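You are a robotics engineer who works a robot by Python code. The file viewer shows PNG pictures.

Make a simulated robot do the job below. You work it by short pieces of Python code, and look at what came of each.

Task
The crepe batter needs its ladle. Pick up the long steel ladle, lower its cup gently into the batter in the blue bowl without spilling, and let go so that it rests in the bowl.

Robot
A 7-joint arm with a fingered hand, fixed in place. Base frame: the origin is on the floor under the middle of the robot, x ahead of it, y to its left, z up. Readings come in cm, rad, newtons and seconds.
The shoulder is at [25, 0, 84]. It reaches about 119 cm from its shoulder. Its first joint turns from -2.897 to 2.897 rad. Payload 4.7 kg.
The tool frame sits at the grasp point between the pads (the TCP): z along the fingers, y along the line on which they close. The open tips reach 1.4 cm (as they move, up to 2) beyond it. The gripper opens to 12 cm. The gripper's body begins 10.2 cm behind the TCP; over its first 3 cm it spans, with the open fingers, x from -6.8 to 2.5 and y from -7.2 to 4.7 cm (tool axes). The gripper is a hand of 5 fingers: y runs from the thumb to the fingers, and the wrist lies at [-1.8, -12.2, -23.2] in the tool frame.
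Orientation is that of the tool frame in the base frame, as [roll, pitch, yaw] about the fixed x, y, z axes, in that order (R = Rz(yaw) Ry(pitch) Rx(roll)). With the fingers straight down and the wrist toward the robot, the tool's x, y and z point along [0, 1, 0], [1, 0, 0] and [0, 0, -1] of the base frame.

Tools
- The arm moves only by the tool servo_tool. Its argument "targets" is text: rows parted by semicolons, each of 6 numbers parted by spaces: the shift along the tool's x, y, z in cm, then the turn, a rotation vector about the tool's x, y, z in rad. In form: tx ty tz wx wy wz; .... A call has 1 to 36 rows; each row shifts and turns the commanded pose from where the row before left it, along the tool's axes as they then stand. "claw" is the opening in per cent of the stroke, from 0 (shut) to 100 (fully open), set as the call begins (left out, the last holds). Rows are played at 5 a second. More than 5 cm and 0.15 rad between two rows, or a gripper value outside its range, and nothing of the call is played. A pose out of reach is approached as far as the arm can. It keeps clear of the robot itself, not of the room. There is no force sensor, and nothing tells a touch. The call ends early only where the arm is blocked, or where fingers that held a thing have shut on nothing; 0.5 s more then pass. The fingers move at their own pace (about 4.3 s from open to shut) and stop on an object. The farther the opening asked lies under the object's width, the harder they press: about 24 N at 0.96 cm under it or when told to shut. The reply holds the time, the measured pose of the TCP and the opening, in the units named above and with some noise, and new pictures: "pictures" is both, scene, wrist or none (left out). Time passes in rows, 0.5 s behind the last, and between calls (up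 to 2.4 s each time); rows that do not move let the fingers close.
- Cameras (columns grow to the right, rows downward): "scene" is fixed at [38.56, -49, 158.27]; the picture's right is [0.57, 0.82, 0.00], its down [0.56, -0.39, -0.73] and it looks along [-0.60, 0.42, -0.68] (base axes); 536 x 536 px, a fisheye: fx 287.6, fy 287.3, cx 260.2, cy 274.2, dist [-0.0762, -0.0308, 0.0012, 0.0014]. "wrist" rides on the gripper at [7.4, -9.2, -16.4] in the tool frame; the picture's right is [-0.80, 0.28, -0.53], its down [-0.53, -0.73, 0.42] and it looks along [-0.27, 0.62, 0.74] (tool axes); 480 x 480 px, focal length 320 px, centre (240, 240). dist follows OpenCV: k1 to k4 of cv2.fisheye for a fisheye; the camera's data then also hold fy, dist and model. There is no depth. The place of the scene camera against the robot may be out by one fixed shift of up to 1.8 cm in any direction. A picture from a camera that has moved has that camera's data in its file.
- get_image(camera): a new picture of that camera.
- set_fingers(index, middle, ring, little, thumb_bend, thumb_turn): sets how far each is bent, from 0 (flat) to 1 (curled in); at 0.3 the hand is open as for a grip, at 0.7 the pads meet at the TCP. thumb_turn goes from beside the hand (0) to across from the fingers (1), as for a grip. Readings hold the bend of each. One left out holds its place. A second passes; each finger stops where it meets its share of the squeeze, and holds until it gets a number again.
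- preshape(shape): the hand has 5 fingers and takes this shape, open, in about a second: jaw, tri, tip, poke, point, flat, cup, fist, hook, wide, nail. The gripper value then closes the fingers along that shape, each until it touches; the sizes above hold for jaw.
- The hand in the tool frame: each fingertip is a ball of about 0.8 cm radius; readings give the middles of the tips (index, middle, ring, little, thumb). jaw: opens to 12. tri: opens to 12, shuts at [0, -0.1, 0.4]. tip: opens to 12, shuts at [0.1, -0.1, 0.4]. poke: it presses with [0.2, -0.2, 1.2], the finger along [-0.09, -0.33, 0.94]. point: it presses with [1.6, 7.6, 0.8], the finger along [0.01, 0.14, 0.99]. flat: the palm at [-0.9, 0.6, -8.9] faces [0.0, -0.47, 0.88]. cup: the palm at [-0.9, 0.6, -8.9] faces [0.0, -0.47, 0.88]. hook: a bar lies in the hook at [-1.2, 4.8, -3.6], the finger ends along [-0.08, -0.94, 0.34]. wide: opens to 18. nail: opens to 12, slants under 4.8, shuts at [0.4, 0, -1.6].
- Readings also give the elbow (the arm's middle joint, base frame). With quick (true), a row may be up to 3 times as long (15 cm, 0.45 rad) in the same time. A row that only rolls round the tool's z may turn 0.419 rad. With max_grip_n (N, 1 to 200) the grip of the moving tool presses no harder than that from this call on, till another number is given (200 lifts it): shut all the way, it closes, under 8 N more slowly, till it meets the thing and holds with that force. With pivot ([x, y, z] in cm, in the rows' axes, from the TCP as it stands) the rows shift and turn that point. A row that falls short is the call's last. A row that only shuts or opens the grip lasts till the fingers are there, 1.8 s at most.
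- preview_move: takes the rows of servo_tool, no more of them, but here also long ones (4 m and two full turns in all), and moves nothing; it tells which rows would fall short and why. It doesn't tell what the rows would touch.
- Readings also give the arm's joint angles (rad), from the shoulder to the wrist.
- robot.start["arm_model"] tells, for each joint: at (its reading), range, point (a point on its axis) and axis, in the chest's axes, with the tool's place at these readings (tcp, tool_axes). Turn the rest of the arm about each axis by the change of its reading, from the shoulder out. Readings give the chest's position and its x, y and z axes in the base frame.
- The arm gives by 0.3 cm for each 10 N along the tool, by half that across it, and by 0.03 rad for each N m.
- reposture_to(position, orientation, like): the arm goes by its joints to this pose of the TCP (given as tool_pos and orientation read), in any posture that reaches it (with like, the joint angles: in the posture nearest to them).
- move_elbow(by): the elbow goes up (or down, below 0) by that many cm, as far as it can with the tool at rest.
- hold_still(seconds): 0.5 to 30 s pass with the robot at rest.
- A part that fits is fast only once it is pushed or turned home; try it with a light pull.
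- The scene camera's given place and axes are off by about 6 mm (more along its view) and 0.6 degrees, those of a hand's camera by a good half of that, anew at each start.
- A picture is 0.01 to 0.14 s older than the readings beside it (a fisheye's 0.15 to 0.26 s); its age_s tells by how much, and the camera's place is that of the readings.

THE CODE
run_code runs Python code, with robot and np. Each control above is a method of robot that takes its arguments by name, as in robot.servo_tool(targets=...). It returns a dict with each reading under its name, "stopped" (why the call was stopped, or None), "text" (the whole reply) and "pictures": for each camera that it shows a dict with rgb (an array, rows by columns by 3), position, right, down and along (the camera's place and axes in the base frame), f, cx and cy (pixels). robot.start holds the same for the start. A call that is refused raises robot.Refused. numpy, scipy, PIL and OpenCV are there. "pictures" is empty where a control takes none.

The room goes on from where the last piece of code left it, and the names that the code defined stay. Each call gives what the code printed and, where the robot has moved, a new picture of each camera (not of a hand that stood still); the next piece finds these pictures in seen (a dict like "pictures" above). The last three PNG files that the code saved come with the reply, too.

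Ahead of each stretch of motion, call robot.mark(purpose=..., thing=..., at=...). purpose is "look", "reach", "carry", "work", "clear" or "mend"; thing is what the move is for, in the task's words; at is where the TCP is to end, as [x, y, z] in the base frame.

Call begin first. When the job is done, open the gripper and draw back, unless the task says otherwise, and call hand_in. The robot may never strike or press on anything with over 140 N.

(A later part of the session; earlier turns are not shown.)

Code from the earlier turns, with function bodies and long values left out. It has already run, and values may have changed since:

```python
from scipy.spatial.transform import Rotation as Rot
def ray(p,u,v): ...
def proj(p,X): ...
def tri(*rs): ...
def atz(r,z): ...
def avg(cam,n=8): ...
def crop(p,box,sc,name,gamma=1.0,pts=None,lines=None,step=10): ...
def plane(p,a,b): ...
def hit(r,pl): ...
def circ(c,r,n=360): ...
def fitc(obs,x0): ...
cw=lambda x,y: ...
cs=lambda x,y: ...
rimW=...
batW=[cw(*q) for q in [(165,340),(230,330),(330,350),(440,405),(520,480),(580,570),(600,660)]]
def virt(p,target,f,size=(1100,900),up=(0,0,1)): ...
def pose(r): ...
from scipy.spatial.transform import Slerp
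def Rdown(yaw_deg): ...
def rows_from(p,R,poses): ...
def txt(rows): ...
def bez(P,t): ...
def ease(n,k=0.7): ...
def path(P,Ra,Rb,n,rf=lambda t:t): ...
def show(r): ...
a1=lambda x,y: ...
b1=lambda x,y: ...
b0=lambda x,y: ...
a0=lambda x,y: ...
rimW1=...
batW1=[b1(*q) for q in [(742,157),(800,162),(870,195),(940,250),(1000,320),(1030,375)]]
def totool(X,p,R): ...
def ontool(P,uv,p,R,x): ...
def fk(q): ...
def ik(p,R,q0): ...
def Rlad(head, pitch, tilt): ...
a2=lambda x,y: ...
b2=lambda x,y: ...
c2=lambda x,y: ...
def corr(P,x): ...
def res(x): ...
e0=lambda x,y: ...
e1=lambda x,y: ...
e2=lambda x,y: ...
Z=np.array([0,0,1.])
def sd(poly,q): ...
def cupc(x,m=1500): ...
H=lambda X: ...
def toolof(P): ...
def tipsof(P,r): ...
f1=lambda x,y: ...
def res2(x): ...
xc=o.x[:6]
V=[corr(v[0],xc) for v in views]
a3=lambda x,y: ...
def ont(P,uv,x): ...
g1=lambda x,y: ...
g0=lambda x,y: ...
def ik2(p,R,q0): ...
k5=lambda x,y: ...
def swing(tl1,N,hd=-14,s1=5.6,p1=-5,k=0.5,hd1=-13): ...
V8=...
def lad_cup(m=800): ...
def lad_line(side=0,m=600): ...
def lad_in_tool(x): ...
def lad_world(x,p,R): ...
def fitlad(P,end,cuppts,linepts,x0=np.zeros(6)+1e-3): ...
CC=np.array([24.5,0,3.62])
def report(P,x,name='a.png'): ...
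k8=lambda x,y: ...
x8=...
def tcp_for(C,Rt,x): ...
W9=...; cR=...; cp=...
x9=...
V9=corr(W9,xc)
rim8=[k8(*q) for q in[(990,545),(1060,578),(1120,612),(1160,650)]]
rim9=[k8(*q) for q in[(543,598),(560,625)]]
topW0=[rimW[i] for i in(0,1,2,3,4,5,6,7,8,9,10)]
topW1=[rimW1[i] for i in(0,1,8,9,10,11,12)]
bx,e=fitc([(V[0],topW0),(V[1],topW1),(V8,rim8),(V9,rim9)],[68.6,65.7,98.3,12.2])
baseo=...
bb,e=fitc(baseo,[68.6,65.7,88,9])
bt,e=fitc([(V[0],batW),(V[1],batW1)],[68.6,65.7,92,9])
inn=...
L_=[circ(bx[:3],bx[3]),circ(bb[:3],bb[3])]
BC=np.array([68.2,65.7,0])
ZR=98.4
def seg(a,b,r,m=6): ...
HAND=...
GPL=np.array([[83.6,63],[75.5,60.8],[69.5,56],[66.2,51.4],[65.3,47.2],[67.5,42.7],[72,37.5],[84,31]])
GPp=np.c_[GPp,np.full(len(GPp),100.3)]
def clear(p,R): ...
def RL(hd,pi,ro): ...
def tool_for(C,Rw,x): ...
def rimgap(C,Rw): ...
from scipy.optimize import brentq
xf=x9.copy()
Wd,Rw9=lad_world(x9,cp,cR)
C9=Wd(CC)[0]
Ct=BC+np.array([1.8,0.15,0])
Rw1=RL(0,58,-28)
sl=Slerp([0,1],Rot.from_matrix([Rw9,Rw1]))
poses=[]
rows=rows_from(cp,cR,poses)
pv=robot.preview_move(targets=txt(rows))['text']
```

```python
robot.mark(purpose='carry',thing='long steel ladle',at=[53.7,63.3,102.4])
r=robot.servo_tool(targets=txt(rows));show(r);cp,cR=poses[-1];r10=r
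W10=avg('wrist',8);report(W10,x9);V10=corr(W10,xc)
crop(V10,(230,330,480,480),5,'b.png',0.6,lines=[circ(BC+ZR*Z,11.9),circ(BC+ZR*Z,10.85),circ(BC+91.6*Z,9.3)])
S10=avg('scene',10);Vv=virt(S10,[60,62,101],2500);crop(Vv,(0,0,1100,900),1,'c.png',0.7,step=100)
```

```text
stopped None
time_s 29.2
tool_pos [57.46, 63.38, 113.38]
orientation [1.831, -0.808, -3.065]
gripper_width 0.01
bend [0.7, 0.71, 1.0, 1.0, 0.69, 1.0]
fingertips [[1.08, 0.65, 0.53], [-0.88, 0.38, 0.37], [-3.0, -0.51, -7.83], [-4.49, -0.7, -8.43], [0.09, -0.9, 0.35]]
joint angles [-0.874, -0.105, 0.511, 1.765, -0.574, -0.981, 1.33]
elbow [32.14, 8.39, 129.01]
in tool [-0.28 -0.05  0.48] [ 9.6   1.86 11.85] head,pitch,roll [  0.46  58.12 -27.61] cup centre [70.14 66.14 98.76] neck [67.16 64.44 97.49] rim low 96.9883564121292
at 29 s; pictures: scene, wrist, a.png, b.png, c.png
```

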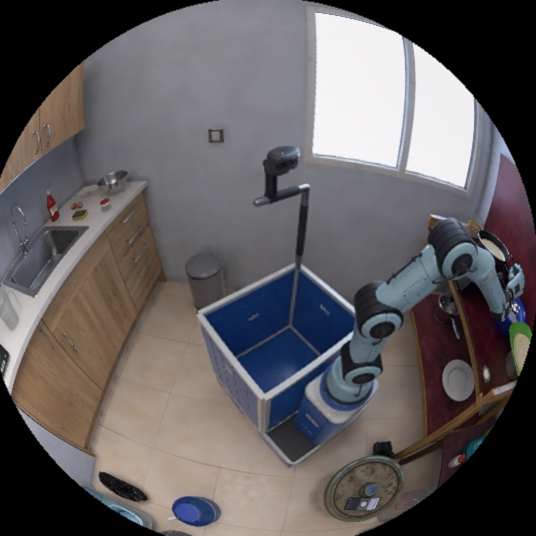

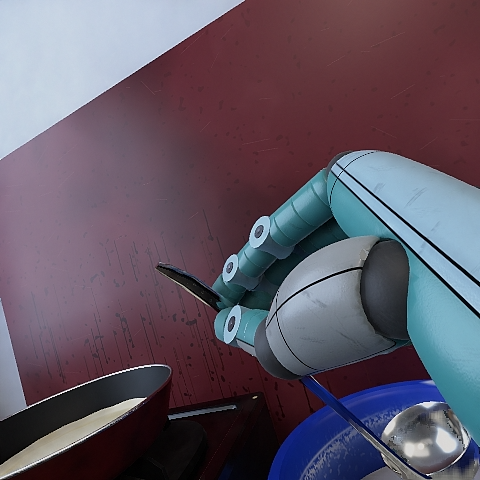

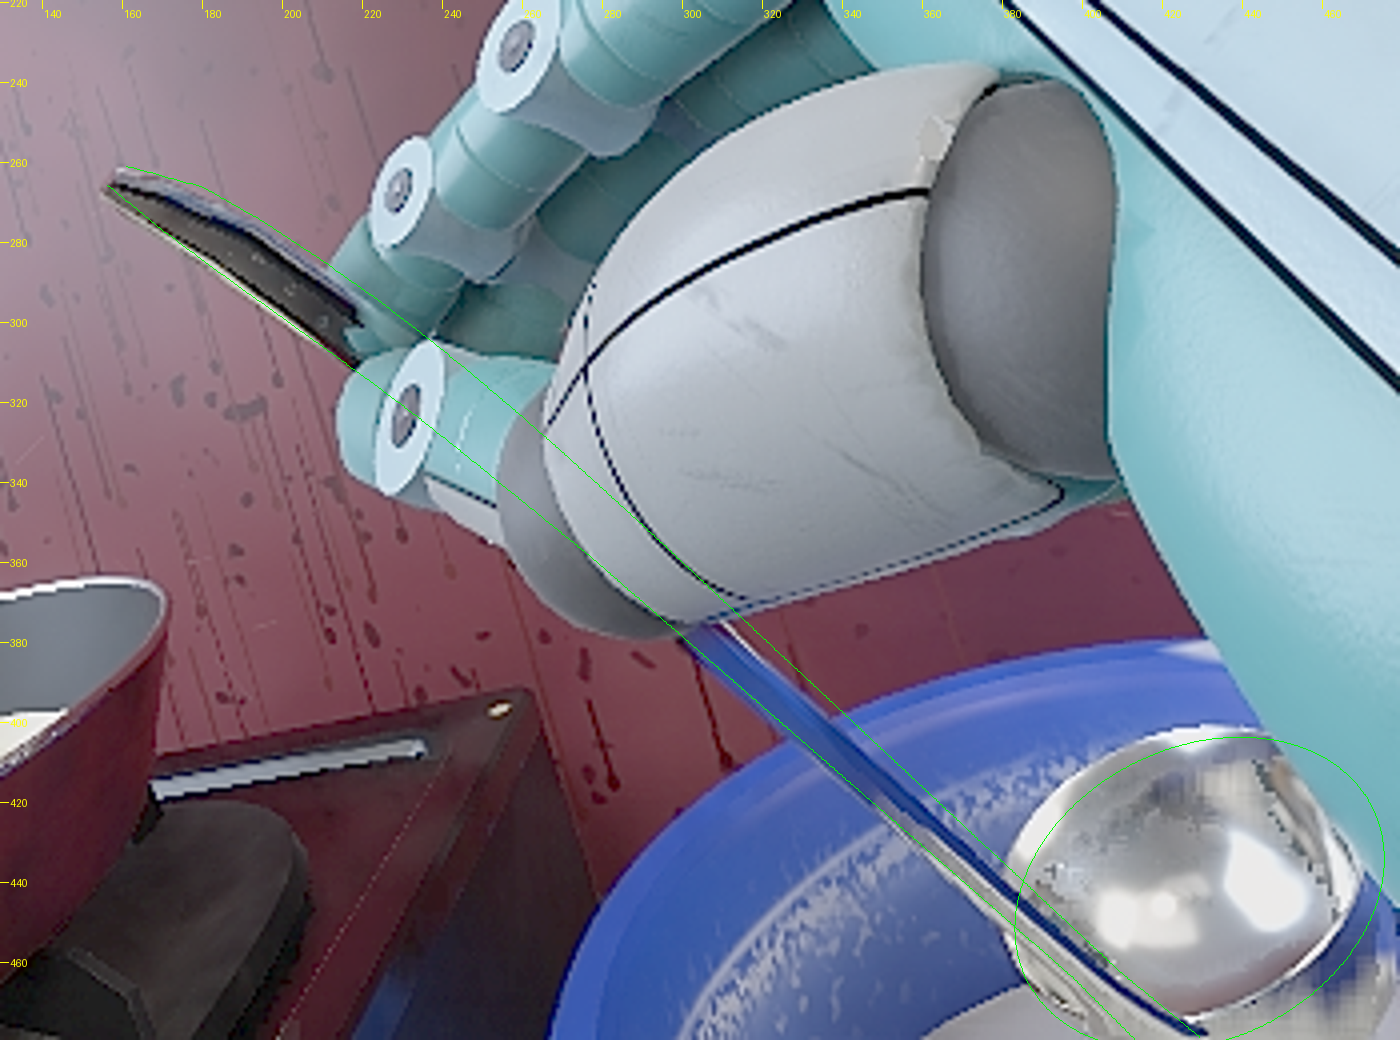

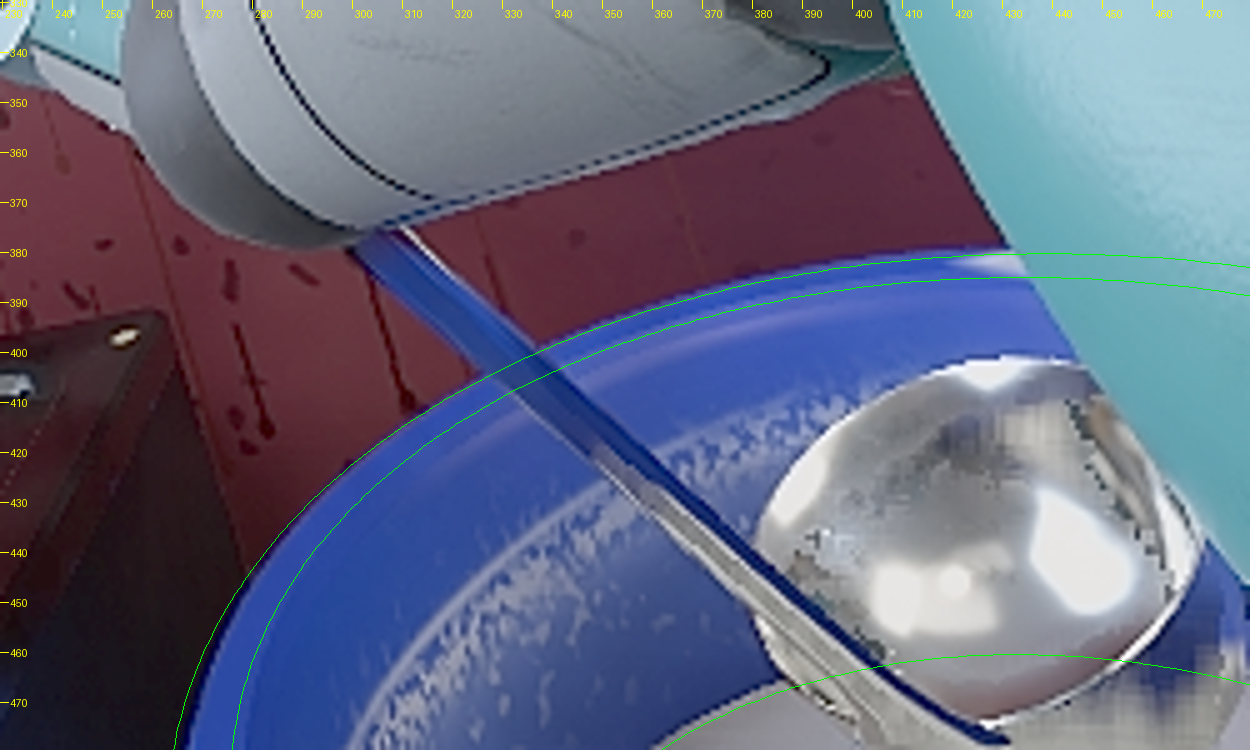

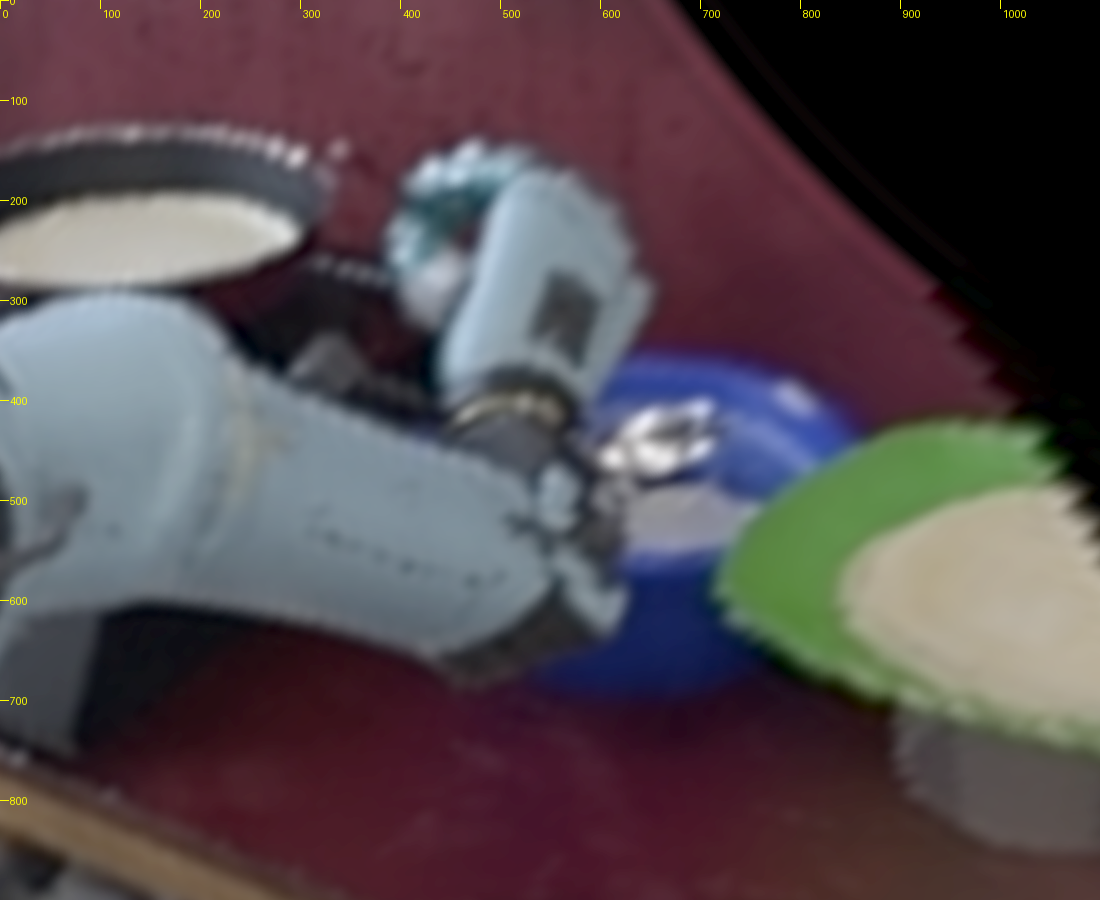

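```python
x10,e=fitlad(W10,k8(112,178),[k8(*q) for q in[(1006,865),(1035,820),(1100,762),(1170,733),(1230,726),(1268,735),(1363,875),(1340,935),(1280,985),(1200,1018),(1015,970),(1050,1003)]],[k8(703,628),k8(830,740),k8(990,885)],x9);print(e);report(W10,x10)
rim10=[k8(*q) for q in[(551,1030),(575,940),(640,850),(740,767),(850,710),(1000,662),(1130,640),(1200,637)]]
bx,e=fitc([(V[0],topW0),(V[1],topW1),(V8,rim8),(V10,rim10)],[68.6,65.7,98.3,12.2]);print('rim top',bx,e)
bt,e=fitc([(V[0],batW),(V[1],batW1),(V10,[k8(925,1037),k8(970,1010),k8(1020,988)])],[68.6,65.7,92,9]);print('batter',bt,e)
print(toolof(W10)[0],cp)
```

```text
[ 0.12 -0.4  -0.28  0.74  0.68  0.51  0.2   1.01 -0.05 -0.87  0.96  1.96
  0.02  0.76  0.75  0.37  0.37 -0.56  0.01  2.31  0.26  0.09  0.4 ]
in tool [-0.22  0.    0.58] [ 7.56  2.57 11.35] head,pitch,roll [  2.43  57.96 -23.99] cup centre [70.17 66.48 98.91] neck [67.17 64.87 97.58] rim low 97.17356232498686
rim top [68.4  65.88 98.38 11.87] [2.  0.3 1.4 1.4 0.3 0.4 0.9 0.5 0.5 0.7 0.4 1.1 2.6 0.1 1.1 0.8 0.1 0.1
 0.2 0.8 1.  0.1 1.4 0.2 0.1 0.1 0.2 0.6 1.2 0.9]
batter [68.12 65.8  91.67  9.27] [0.1 0.2 0.1 1.1 0.8 0.7 0.2 0.5 0.  0.6 1.2 1.1 0.  0.2 0.3 0.6]
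[ 57.52  63.46 113.42] [ 57.35  63.25 113.14]
at 29 s; pictures: a.png
```

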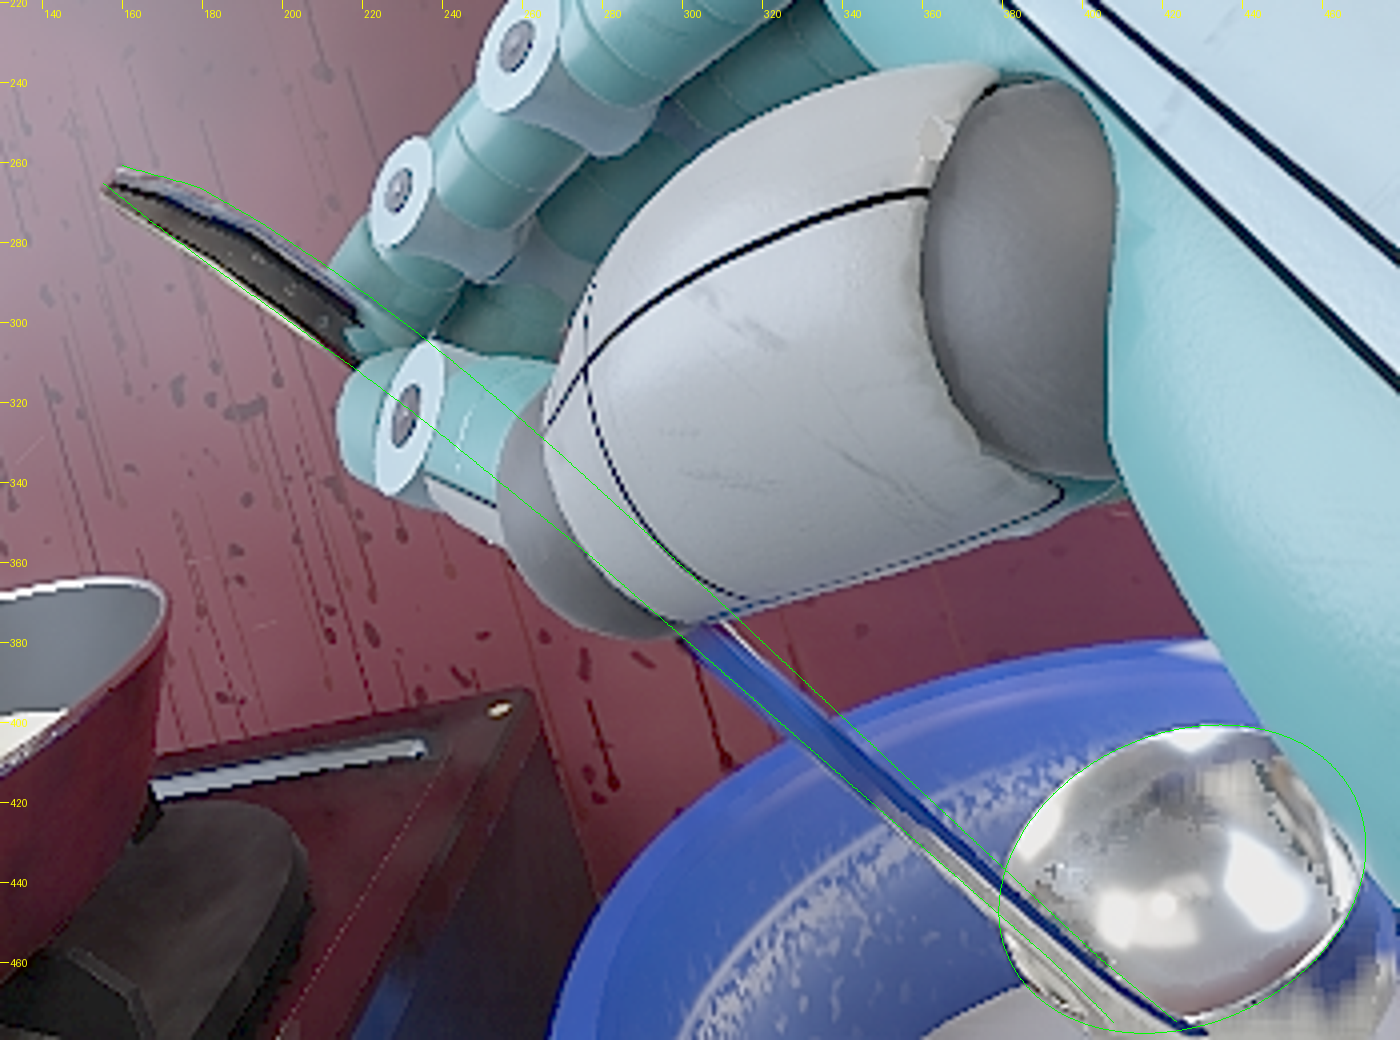

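```python
BC=np.array([68.3,65.8,0]);bias=np.array([.12,.15,.2])
Wd,RwA=lad_world(x10,cp,cR);CA=Wd(CC)[0]
CF=BC+np.array([2.0,0.25,92.1])
pi_=brentq(lambda a:rimgap(CF,RL(2,a,-25))[0]-0.35,30,60);RwF=RL(2,pi_,-25);print(pi_,rimgap(CF,RwF))
sl=Slerp([0,1],Rot.from_matrix([RwA,RwF]))
N=22;tt=np.arange(1,N+1)/N
poses=[]
for t_,u in zip(tt,ease(N,0.6)):
    v=1-(1-u)**1.5
    poses.append(tool_for(CA+(CF-bias-CA)*v,sl(u).as_matrix(),x10))
print(poses[-1][0],clear(*poses[-1]),poses[-1][0]+poses[-1][1]@[-1.8,-12.2,-23.2])
rows=rows_from(cp,cR,poses);print(np.linalg.norm(rows[:,:3],axis=1))
pv=robot.preview_move(targets=txt(rows))['text'];print(pv)
if 'every row is in reach' in pv:
    robot.mark(purpose='carry',thing='long steel ladle',at=[float(v) for v in poses[-1][0]])
    r=robot.servo_tool(targets=txt(rows));show(r);cp,cR=poses[-1];r11=r
    W11=avg('wrist',8);report(W11,x10);V11=corr(W11,xc)
    crop(V11,(230,300,480,480),5,'b.png',0.6,lines=[circ(BC+ZR*Z,11.9),circ(BC+ZR*Z,10.85)])
    S11=avg('scene',10);Vv=virt(S11,[60,62,101],2500);crop(Vv,(0,0,1100,900),1,'c.png',0.7,step=100)
```

```text
42.23649198709346 (np.float64(0.35933518740602866), np.float64(11.098497495826377), np.float64(6.328157919068463))
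[ 54.09  62.81 102.44] {'fing': (2.9, 9.8), 'ring': (2.5, 8.2), 'little': (1.4, 5.6), 'thumb': (3.4, 9.6), 'palm': (2.8, 4.3), 'wrist': (7.0, 5.0), 'cam': (16.0, 15.9)} [54.74 37.1  97.03]
[0.31 0.4  0.48 0.55 0.6  0.65 0.68 0.7  0.71 0.71 0.7  0.67 0.64 0.6
 0.56 0.51 0.45 0.39 0.33 0.26 0.2  0.13]
every row is in reach
fingertips at the last pose, as now bent (base frame): [[53.3, 63.4, 103.5], [54.9, 63.4, 102.3], [58.0, 55.4, 102.5], [59.2, 54.9, 101.7], [53.5, 62.8, 101.8]]
stopped None
time_s 33.8
tool_pos [54.18, 62.76, 102.5]
orientation [1.854, -0.541, -3.071]
gripper_width 0.01
bend [0.7, 0.71, 1.0, 1.0, 0.69, 1.0]
fingertips [[1.2, 0.53, 0.46], [-1.12, 0.46, 0.38], [-3.0, -0.51, -7.83], [-4.49, -0.7, -8.43], [-0.04, -0.86, 0.32]]
joint angles [-0.894, -0.075, 0.663, 1.813, -0.559, -1.243, 0.955]
elbow [34.78, 12.14, 126.16]
in tool [-0.22  0.    0.58] [ 7.56  2.57 11.35] head,pitch,roll [  2.14  42.59 -24.95] cup centre [70.2  65.99 91.86] neck [67.67 64.36 89.78] rim low 89.29448026620084
at 34 s; pictures: scene, wrist, a.png, b.png, c.png
```

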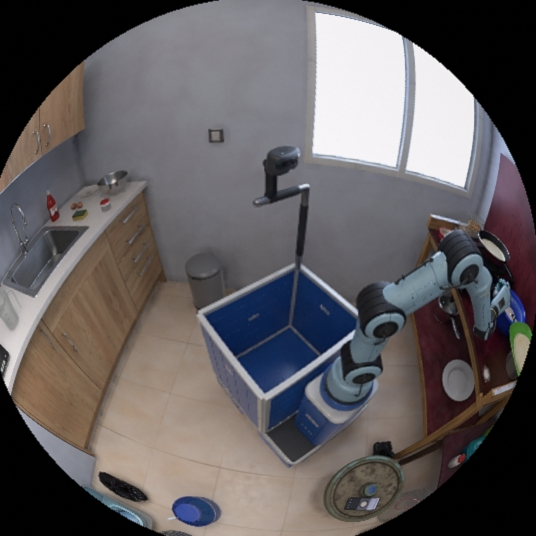

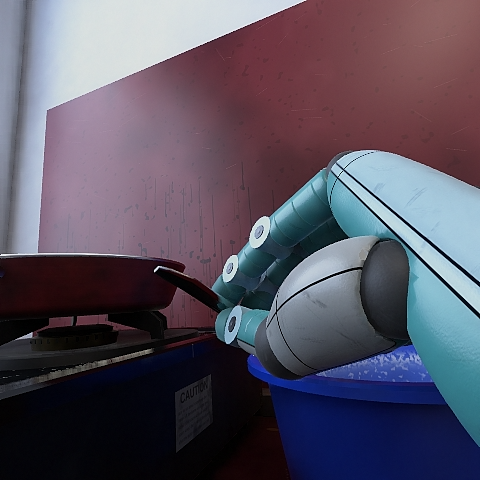

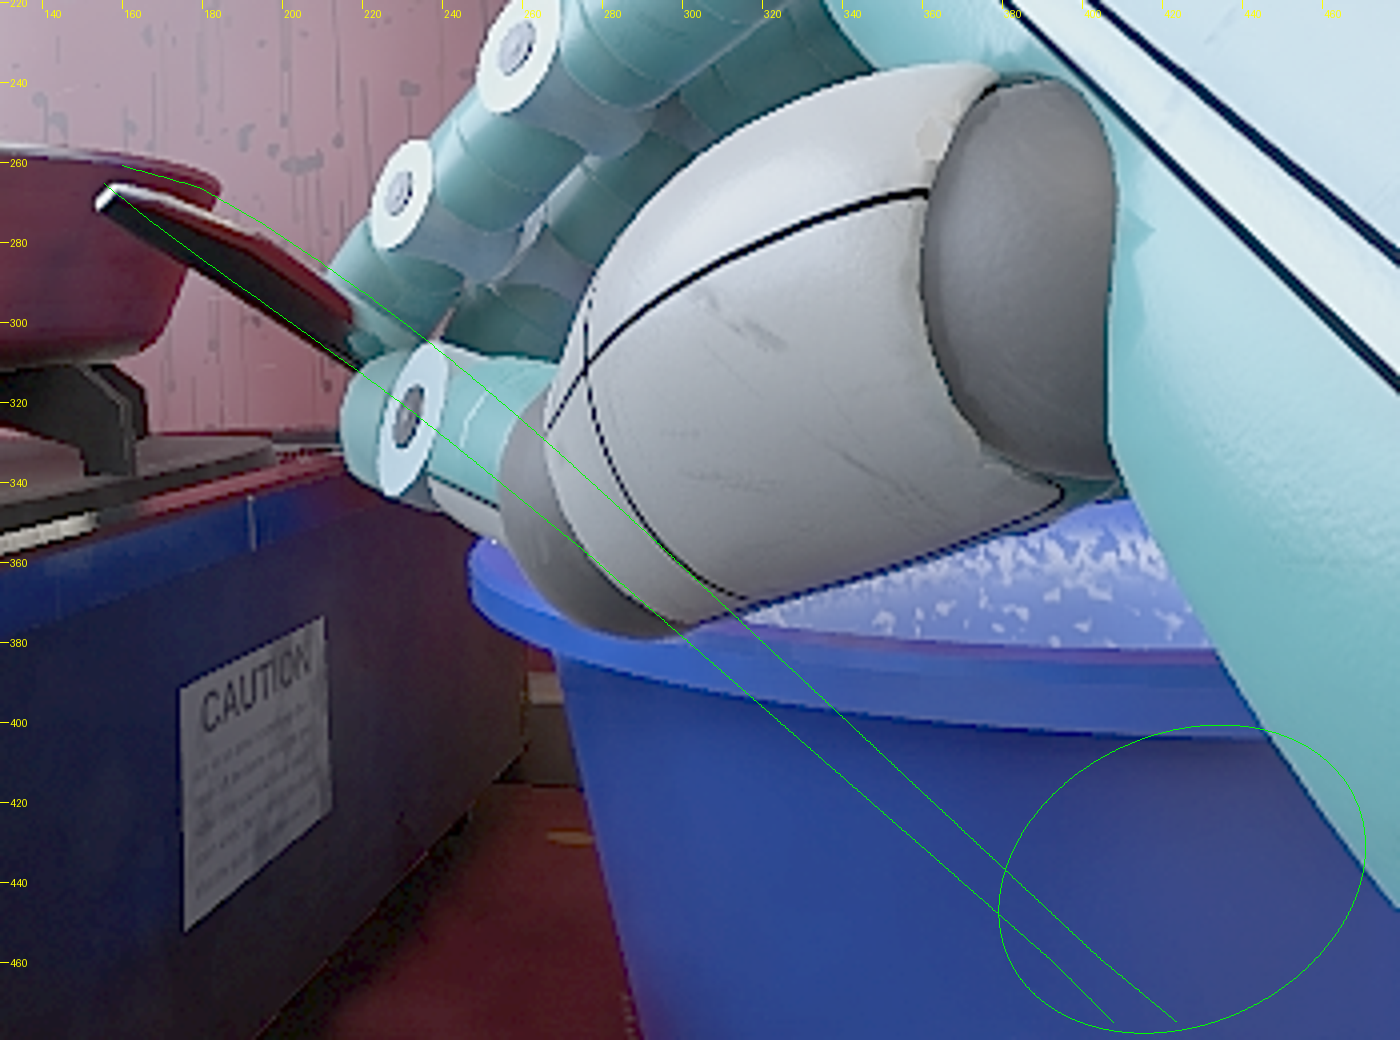

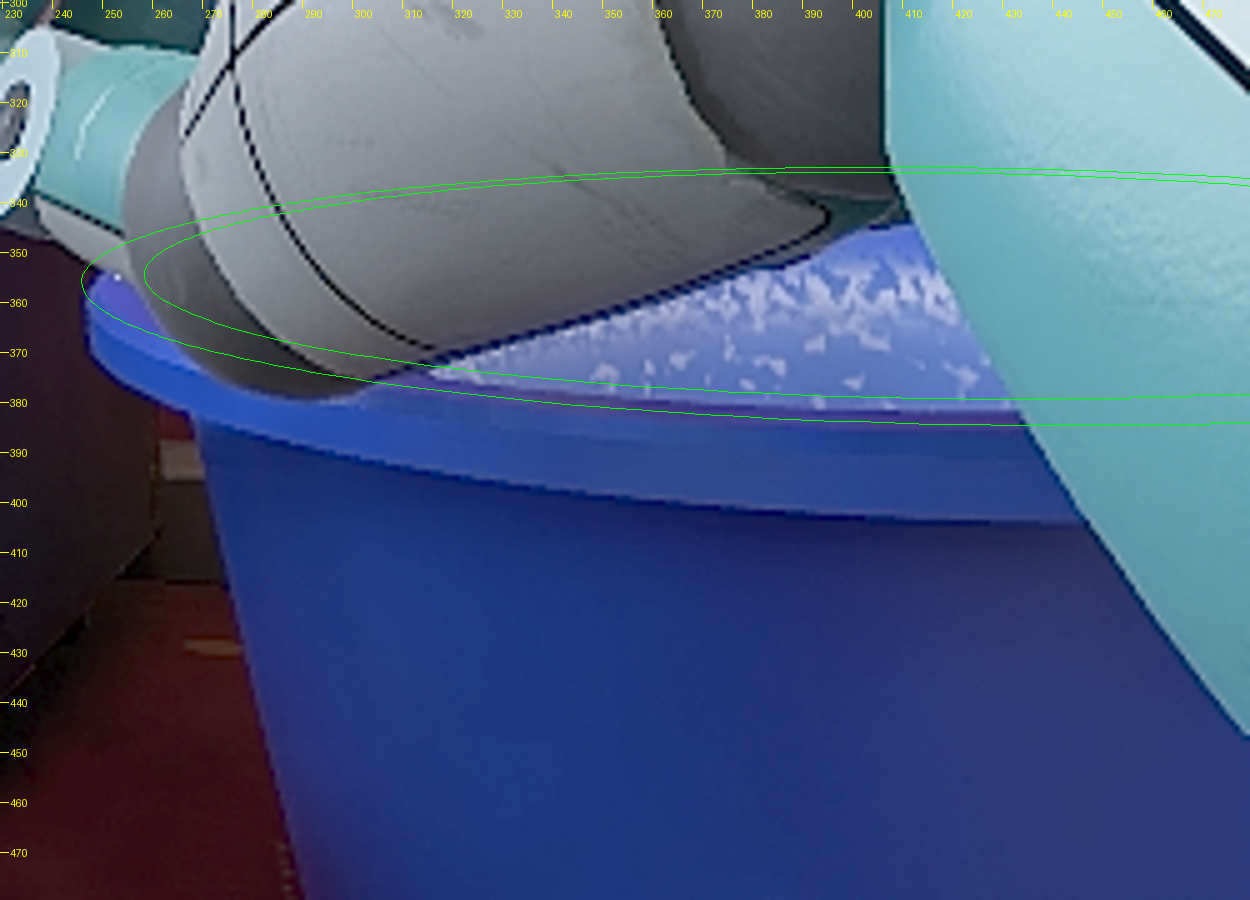

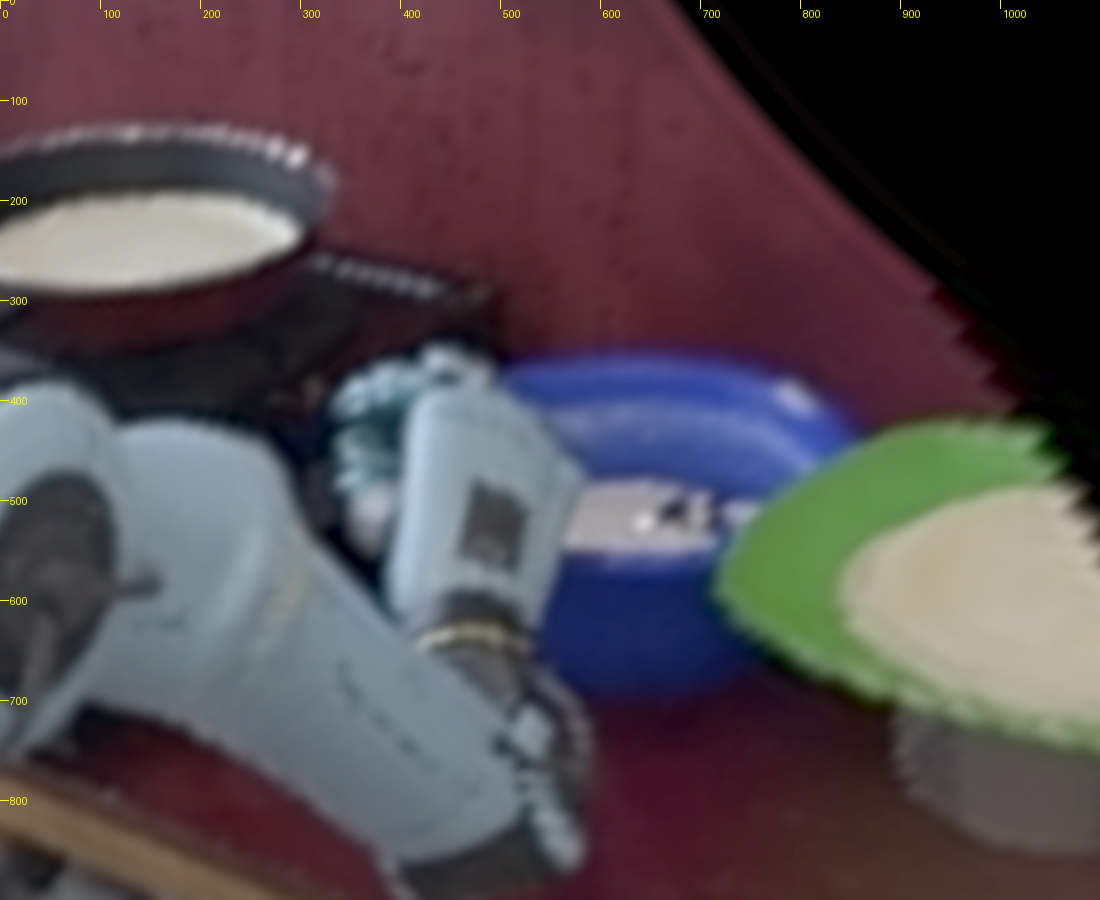

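```python
poses=path([cp,cp+np.array([-0.4,0,-0.8])],cR,cR,3)
print(clear(*poses[-1]))
r=robot.servo_tool(targets=txt(rows_from(cp,cR,poses)));show(r);cp,cR=poses[-1];r12=r
W12=avg('wrist',8);V12=corr(W12,xc)
x12=x10.copy();x12[5]=np.radians(6);report(W12,x12)
Wd,Rw=lad_world(x12,*toolof(W12));print(rimgap(Wd(CC)[0],Rw))
crop(V12,(230,300,480,480),5,'b.png',0.6,lines=[circ(BC+ZR*Z,11.9),circ(BC+ZR*Z,10.85)])
S12=avg('scene',10);Vv=virt(S12,[60,62,101],2500);crop(Vv,(0,0,1100,900),1,'c.png',0.7,step=100)
```

```text
{'fing': (2.3, 9.7), 'ring': (2.0, 8.1), 'little': (0.8, 5.6), 'thumb': (3.1, 10.0), 'palm': (2.5, 4.5), 'wrist': (7.1, 5.5), 'cam': (16.1, 16.2)}
stopped None
time_s 34.7
tool_pos [53.76, 62.7, 101.85]
orientation [1.853, -0.538, -3.072]
gripper_width 0.01
bend [0.71, 0.7, 1.0, 1.0, 0.7, 1.0]
fingertips [[1.04, 0.49, 0.44], [-1.11, 0.66, 0.53], [-3.0, -0.51, -7.83], [-4.49, -0.7, -8.43], [-0.03, -0.83, 0.33]]
joint angles [-0.899, -0.075, 0.675, 1.82, -0.548, -1.26, 0.937]
elbow [34.83, 12.19, 125.81]
in tool [-0.22  0.    0.58] [7.56 2.57 6.  ] head,pitch,roll [  4.52  37.33 -23.45] cup centre [70.55 66.29 92.68] neck [68.26 64.67 90.34] rim low 89.88329317079966
(np.float64(-0.2333946973618886), np.float64(10.21702838063439), np.float64(7.224694197430333))
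at 36 s; pictures: scene, wrist, a.png, b.png, c.png
```

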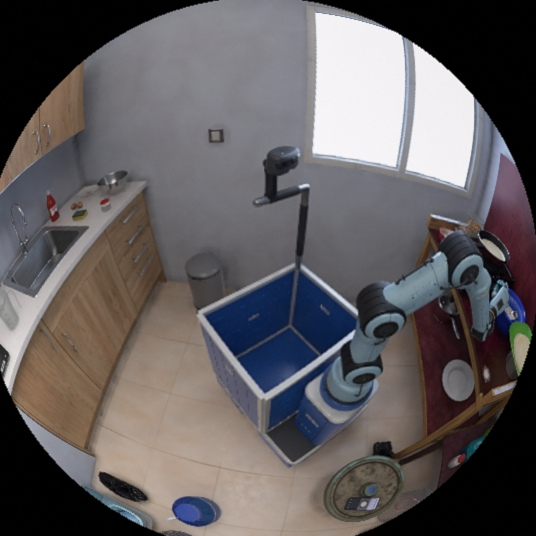

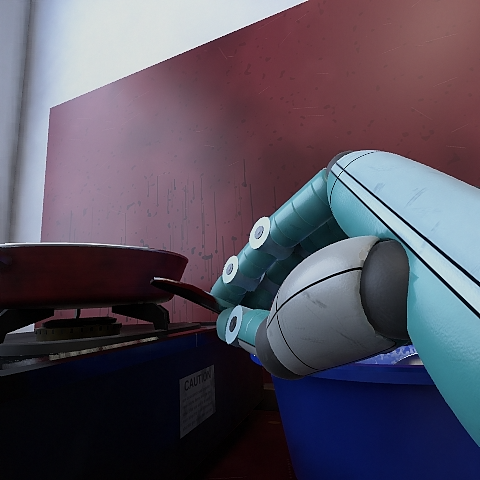

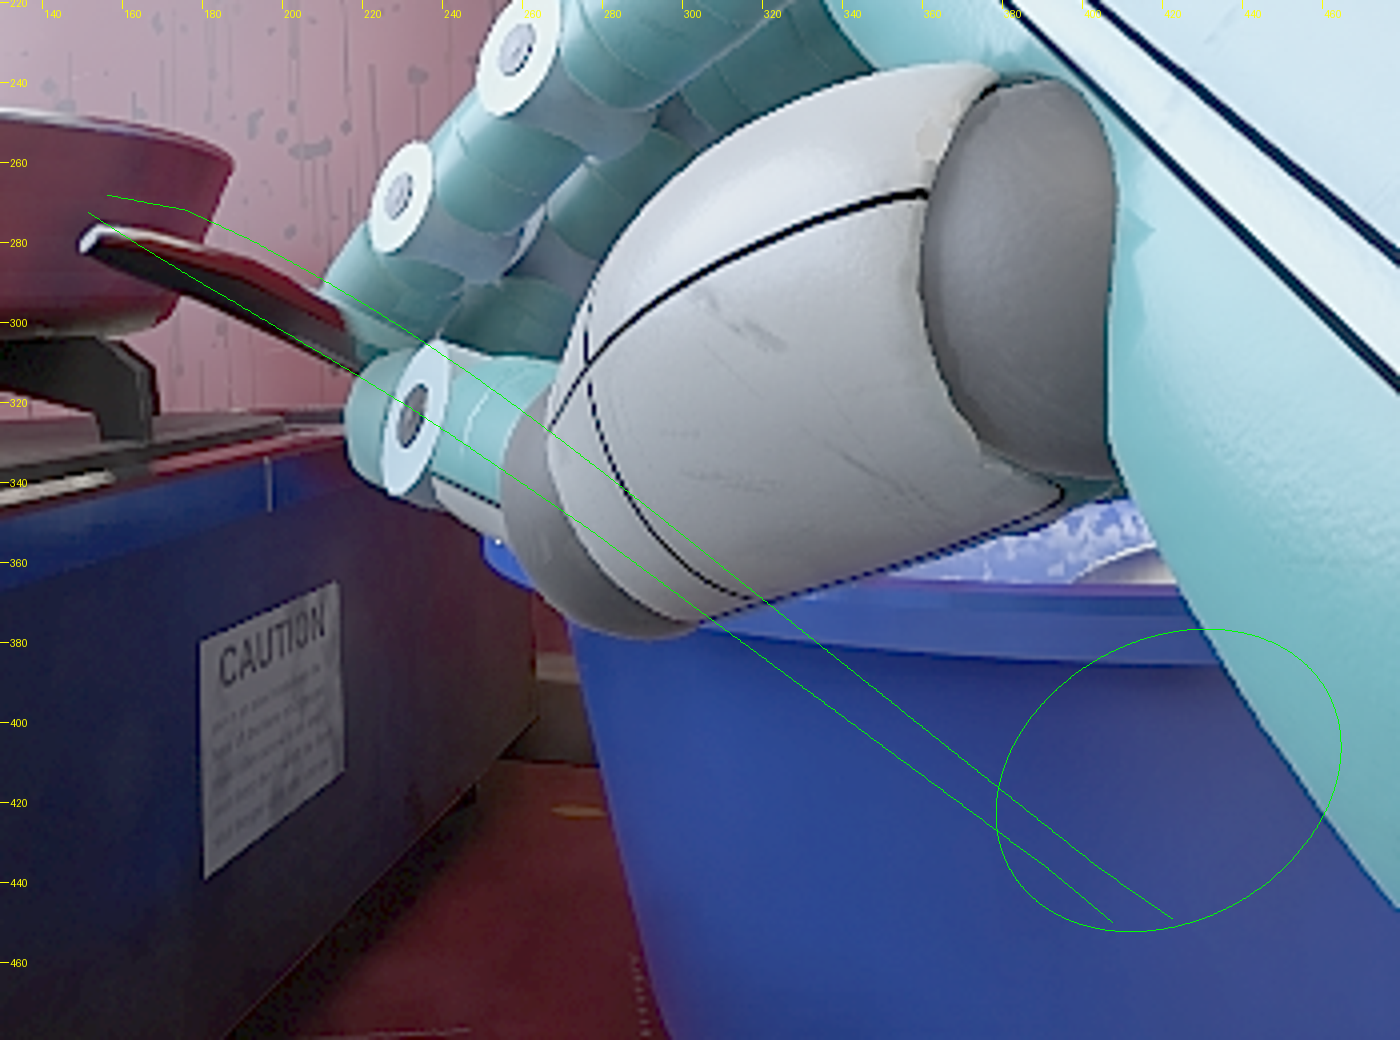

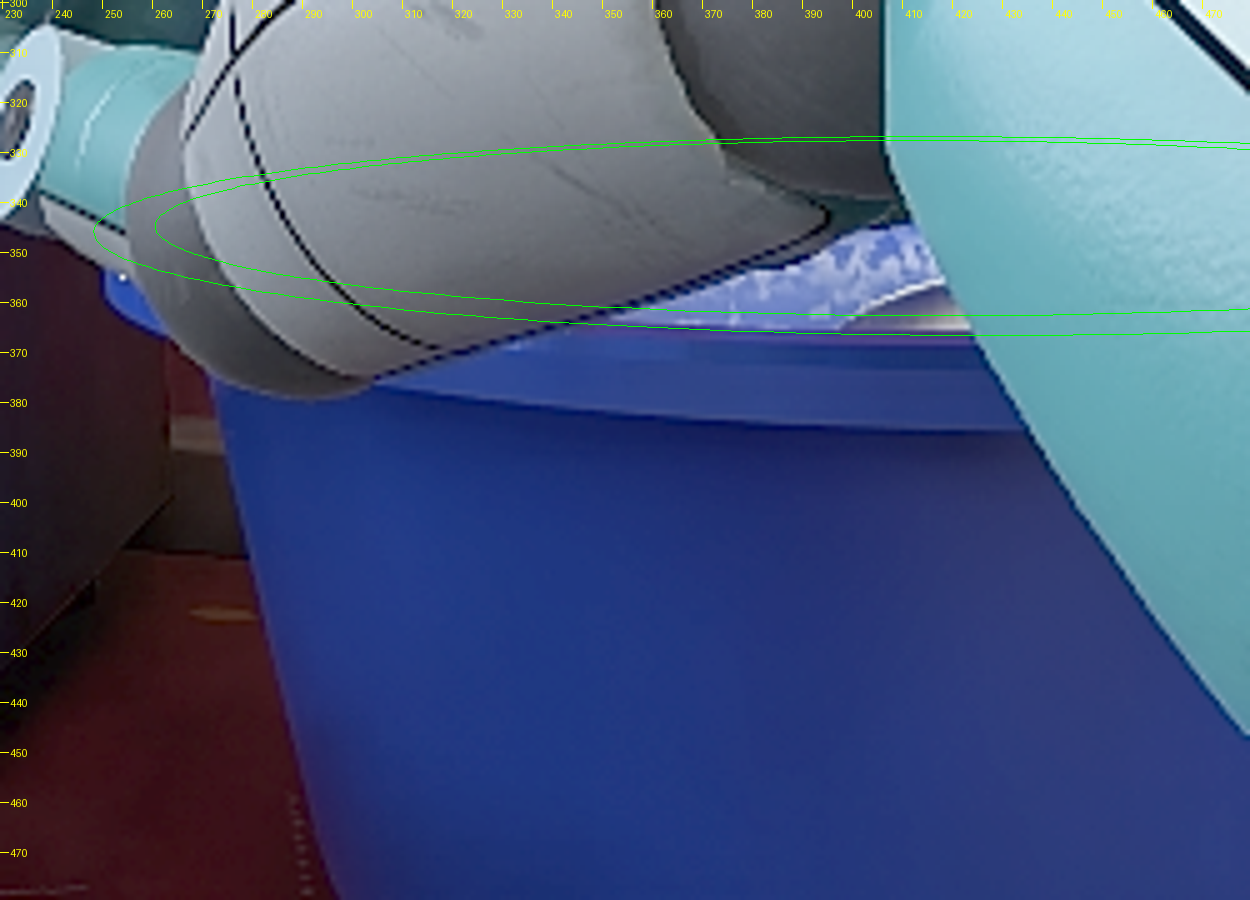

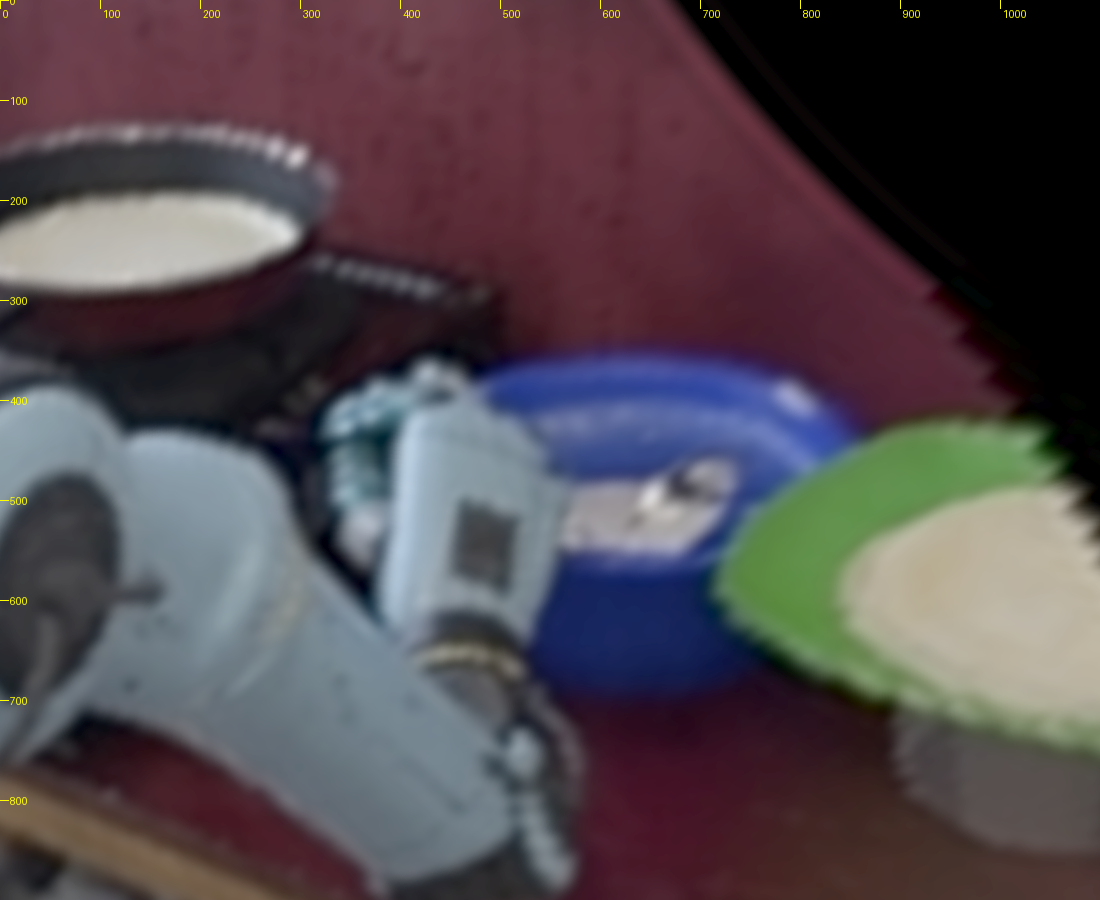

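```python
poses=path([cp,cp+np.array([0.55,0.05,0.9])],cR,cR,7)
robot.mark(purpose='mend',thing='long steel ladle',at=[float(v) for v in poses[-1][0]])
r=robot.servo_tool(targets=txt(rows_from(cp,cR,poses)));show(r);cp,cR=poses[-1];r13=r
W13=avg('wrist',8);V13=corr(W13,xc)
x13=x10.copy();x13[5]=np.radians(10);report(W13,x13);print(toolof(W13)[0],toolof(W11)[0],toolof(W12)[0])
S13=avg('scene',10);Vv=virt(S13,[60,62,101],2500);crop(Vv,(0,0,1100,900),1,'c.png',0.7,step=100)
```

```text
stopped None
time_s 37.3
tool_pos [54.34, 62.87, 102.63]
orientation [1.855, -0.54, -3.074]
gripper_width 0.01
bend [0.71, 0.71, 1.0, 1.0, 0.69, 1.0]
fingertips [[1.04, 0.49, 0.44], [-0.96, 0.45, 0.54], [-3.0, -0.51, -7.83], [-4.49, -0.7, -8.43], [0.03, -0.82, 0.34]]
joint angles [-0.895, -0.073, 0.663, 1.812, -0.557, -1.243, 0.953]
elbow [34.68, 11.81, 126.29]
in tool [-0.22  0.    0.58] [ 7.56  2.57 10.  ] head,pitch,roll [  2.8   41.28 -24.47] cup centre [70.5  66.08 92.19] neck [68.02 64.46 90.05] rim low 89.5712289014878
[ 54.26  62.78 102.45] [ 54.17  62.86 102.49] [ 53.74  62.52 101.76]
at 37 s; pictures: scene, wrist, a.png, c.png
```

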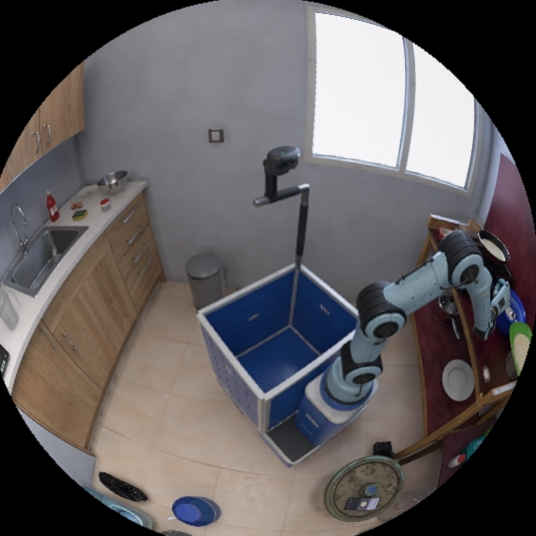

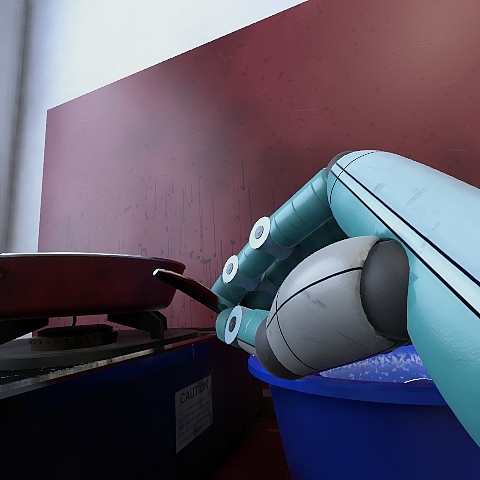

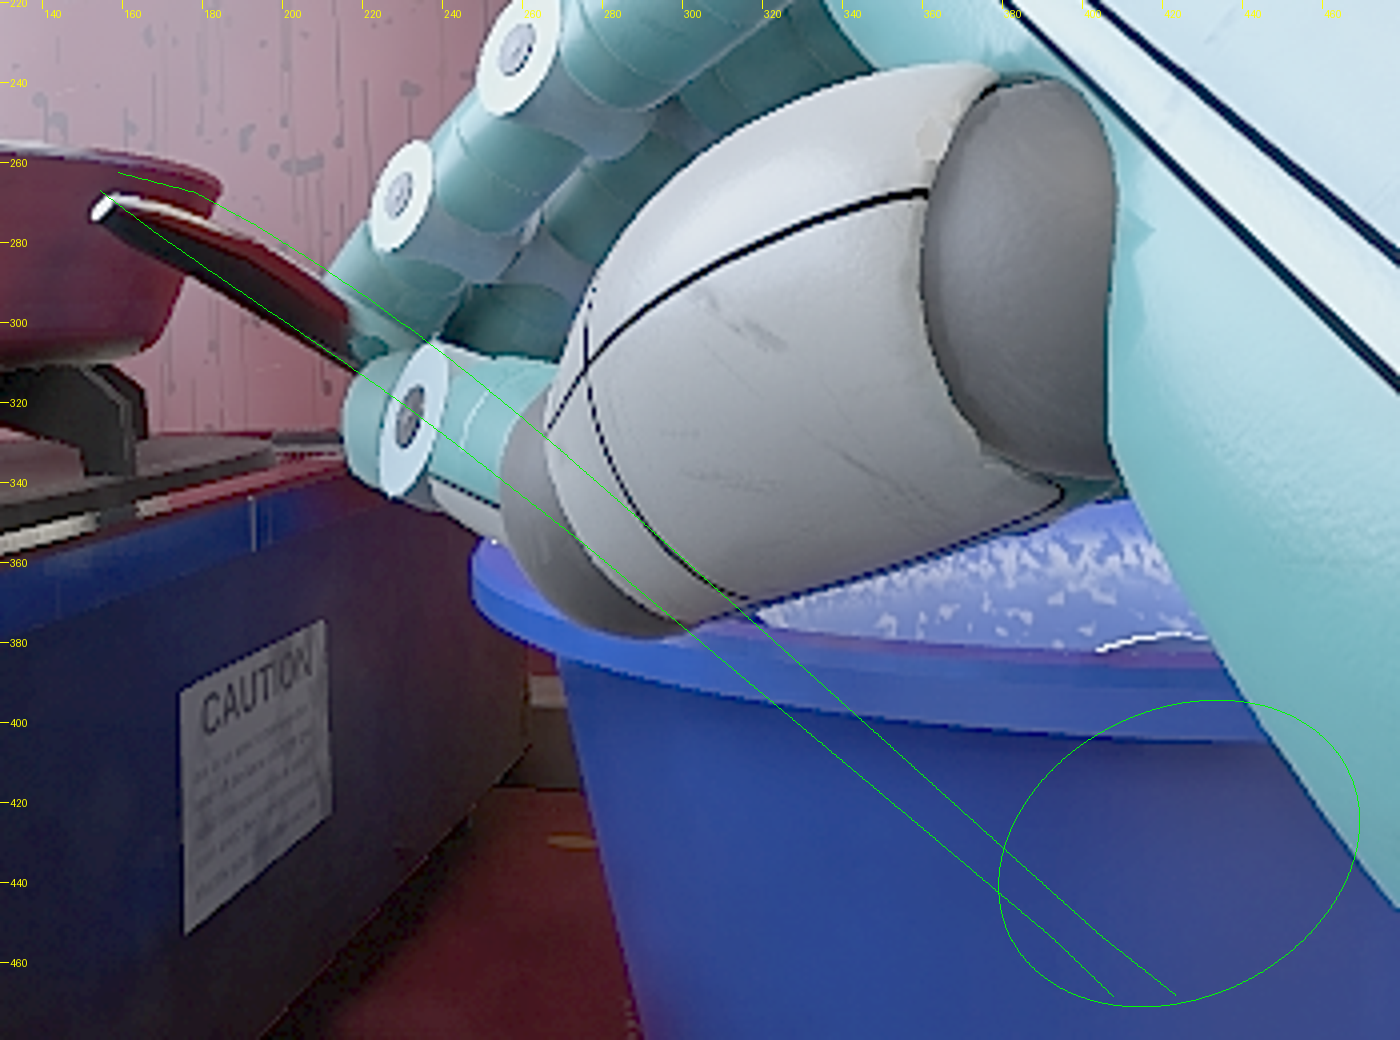

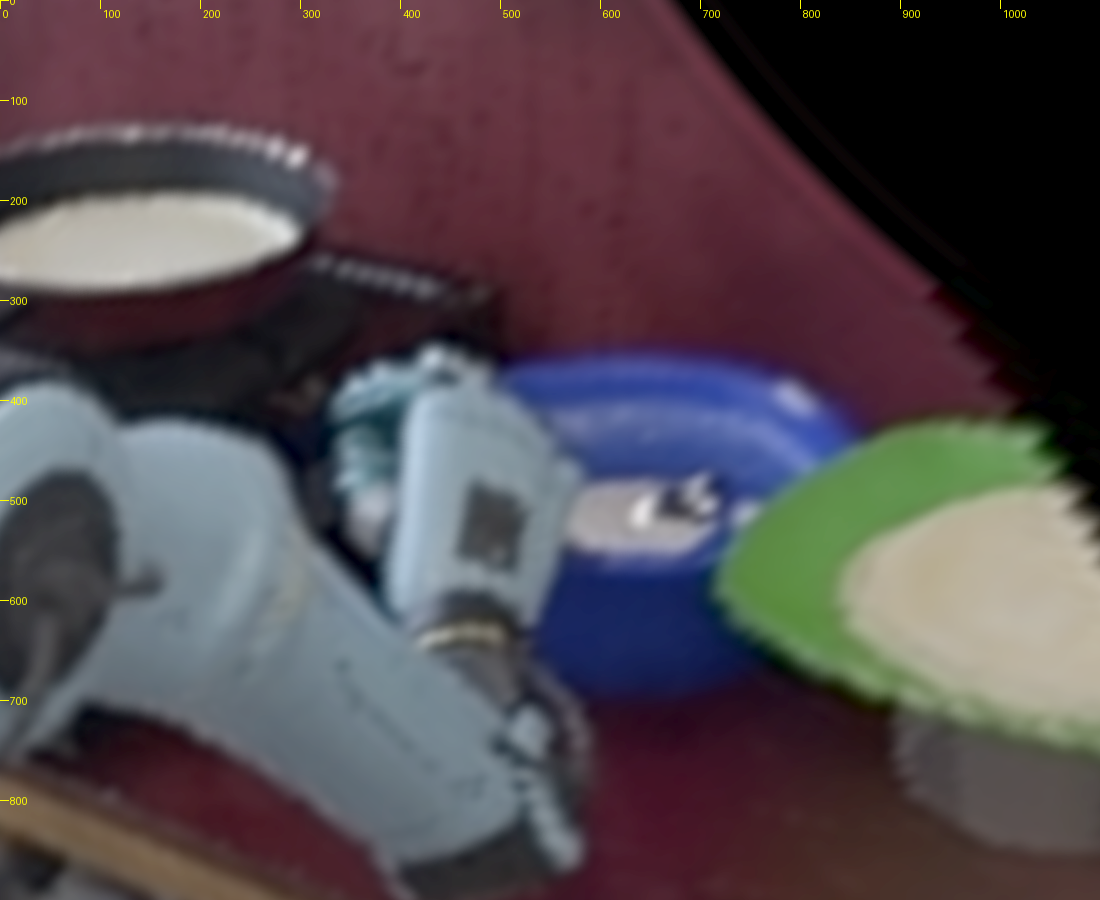

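```python
robot.mark(purpose='clear',thing='long steel ladle',at=[46,47,112])
r=robot.servo_tool(targets=txt(np.zeros((1,6))),claw=34);show(r);r14=r
W14=avg('wrist',8);V14=corr(W14,xc);report(W14,x13)
S14=avg('scene',10);Vv=virt(S14,[60,62,101],2500);crop(Vv,(0,0,1100,900),1,'c.png',0.7,step=100)
```

```text
stopped None
time_s 39.2
tool_pos [54.36, 62.87, 102.67]
orientation [1.853, -0.536, -3.074]
gripper_width 4.07
bend [0.57, 0.56, 0.95, 0.97, 0.57, 1.0]
fingertips [[1.13, 2.78, 0.45], [-0.96, 2.91, 0.48], [-2.89, -0.85, -6.57], [-4.28, -0.9, -7.47], [-0.09, -2.99, 0.33]]
joint angles [-0.894, -0.073, 0.665, 1.81, -0.557, -1.244, 0.951]
elbow [34.68, 11.81, 126.29]
in tool [-0.22  0.    0.58] [ 7.56  2.57 10.  ] head,pitch,roll [  2.77  41.15 -24.36] cup centre [70.49 66.1  92.39] neck [68.02 64.49 90.23] rim low 89.7596887243612
at 39 s; pictures: scene, wrist, a.png, c.png
```

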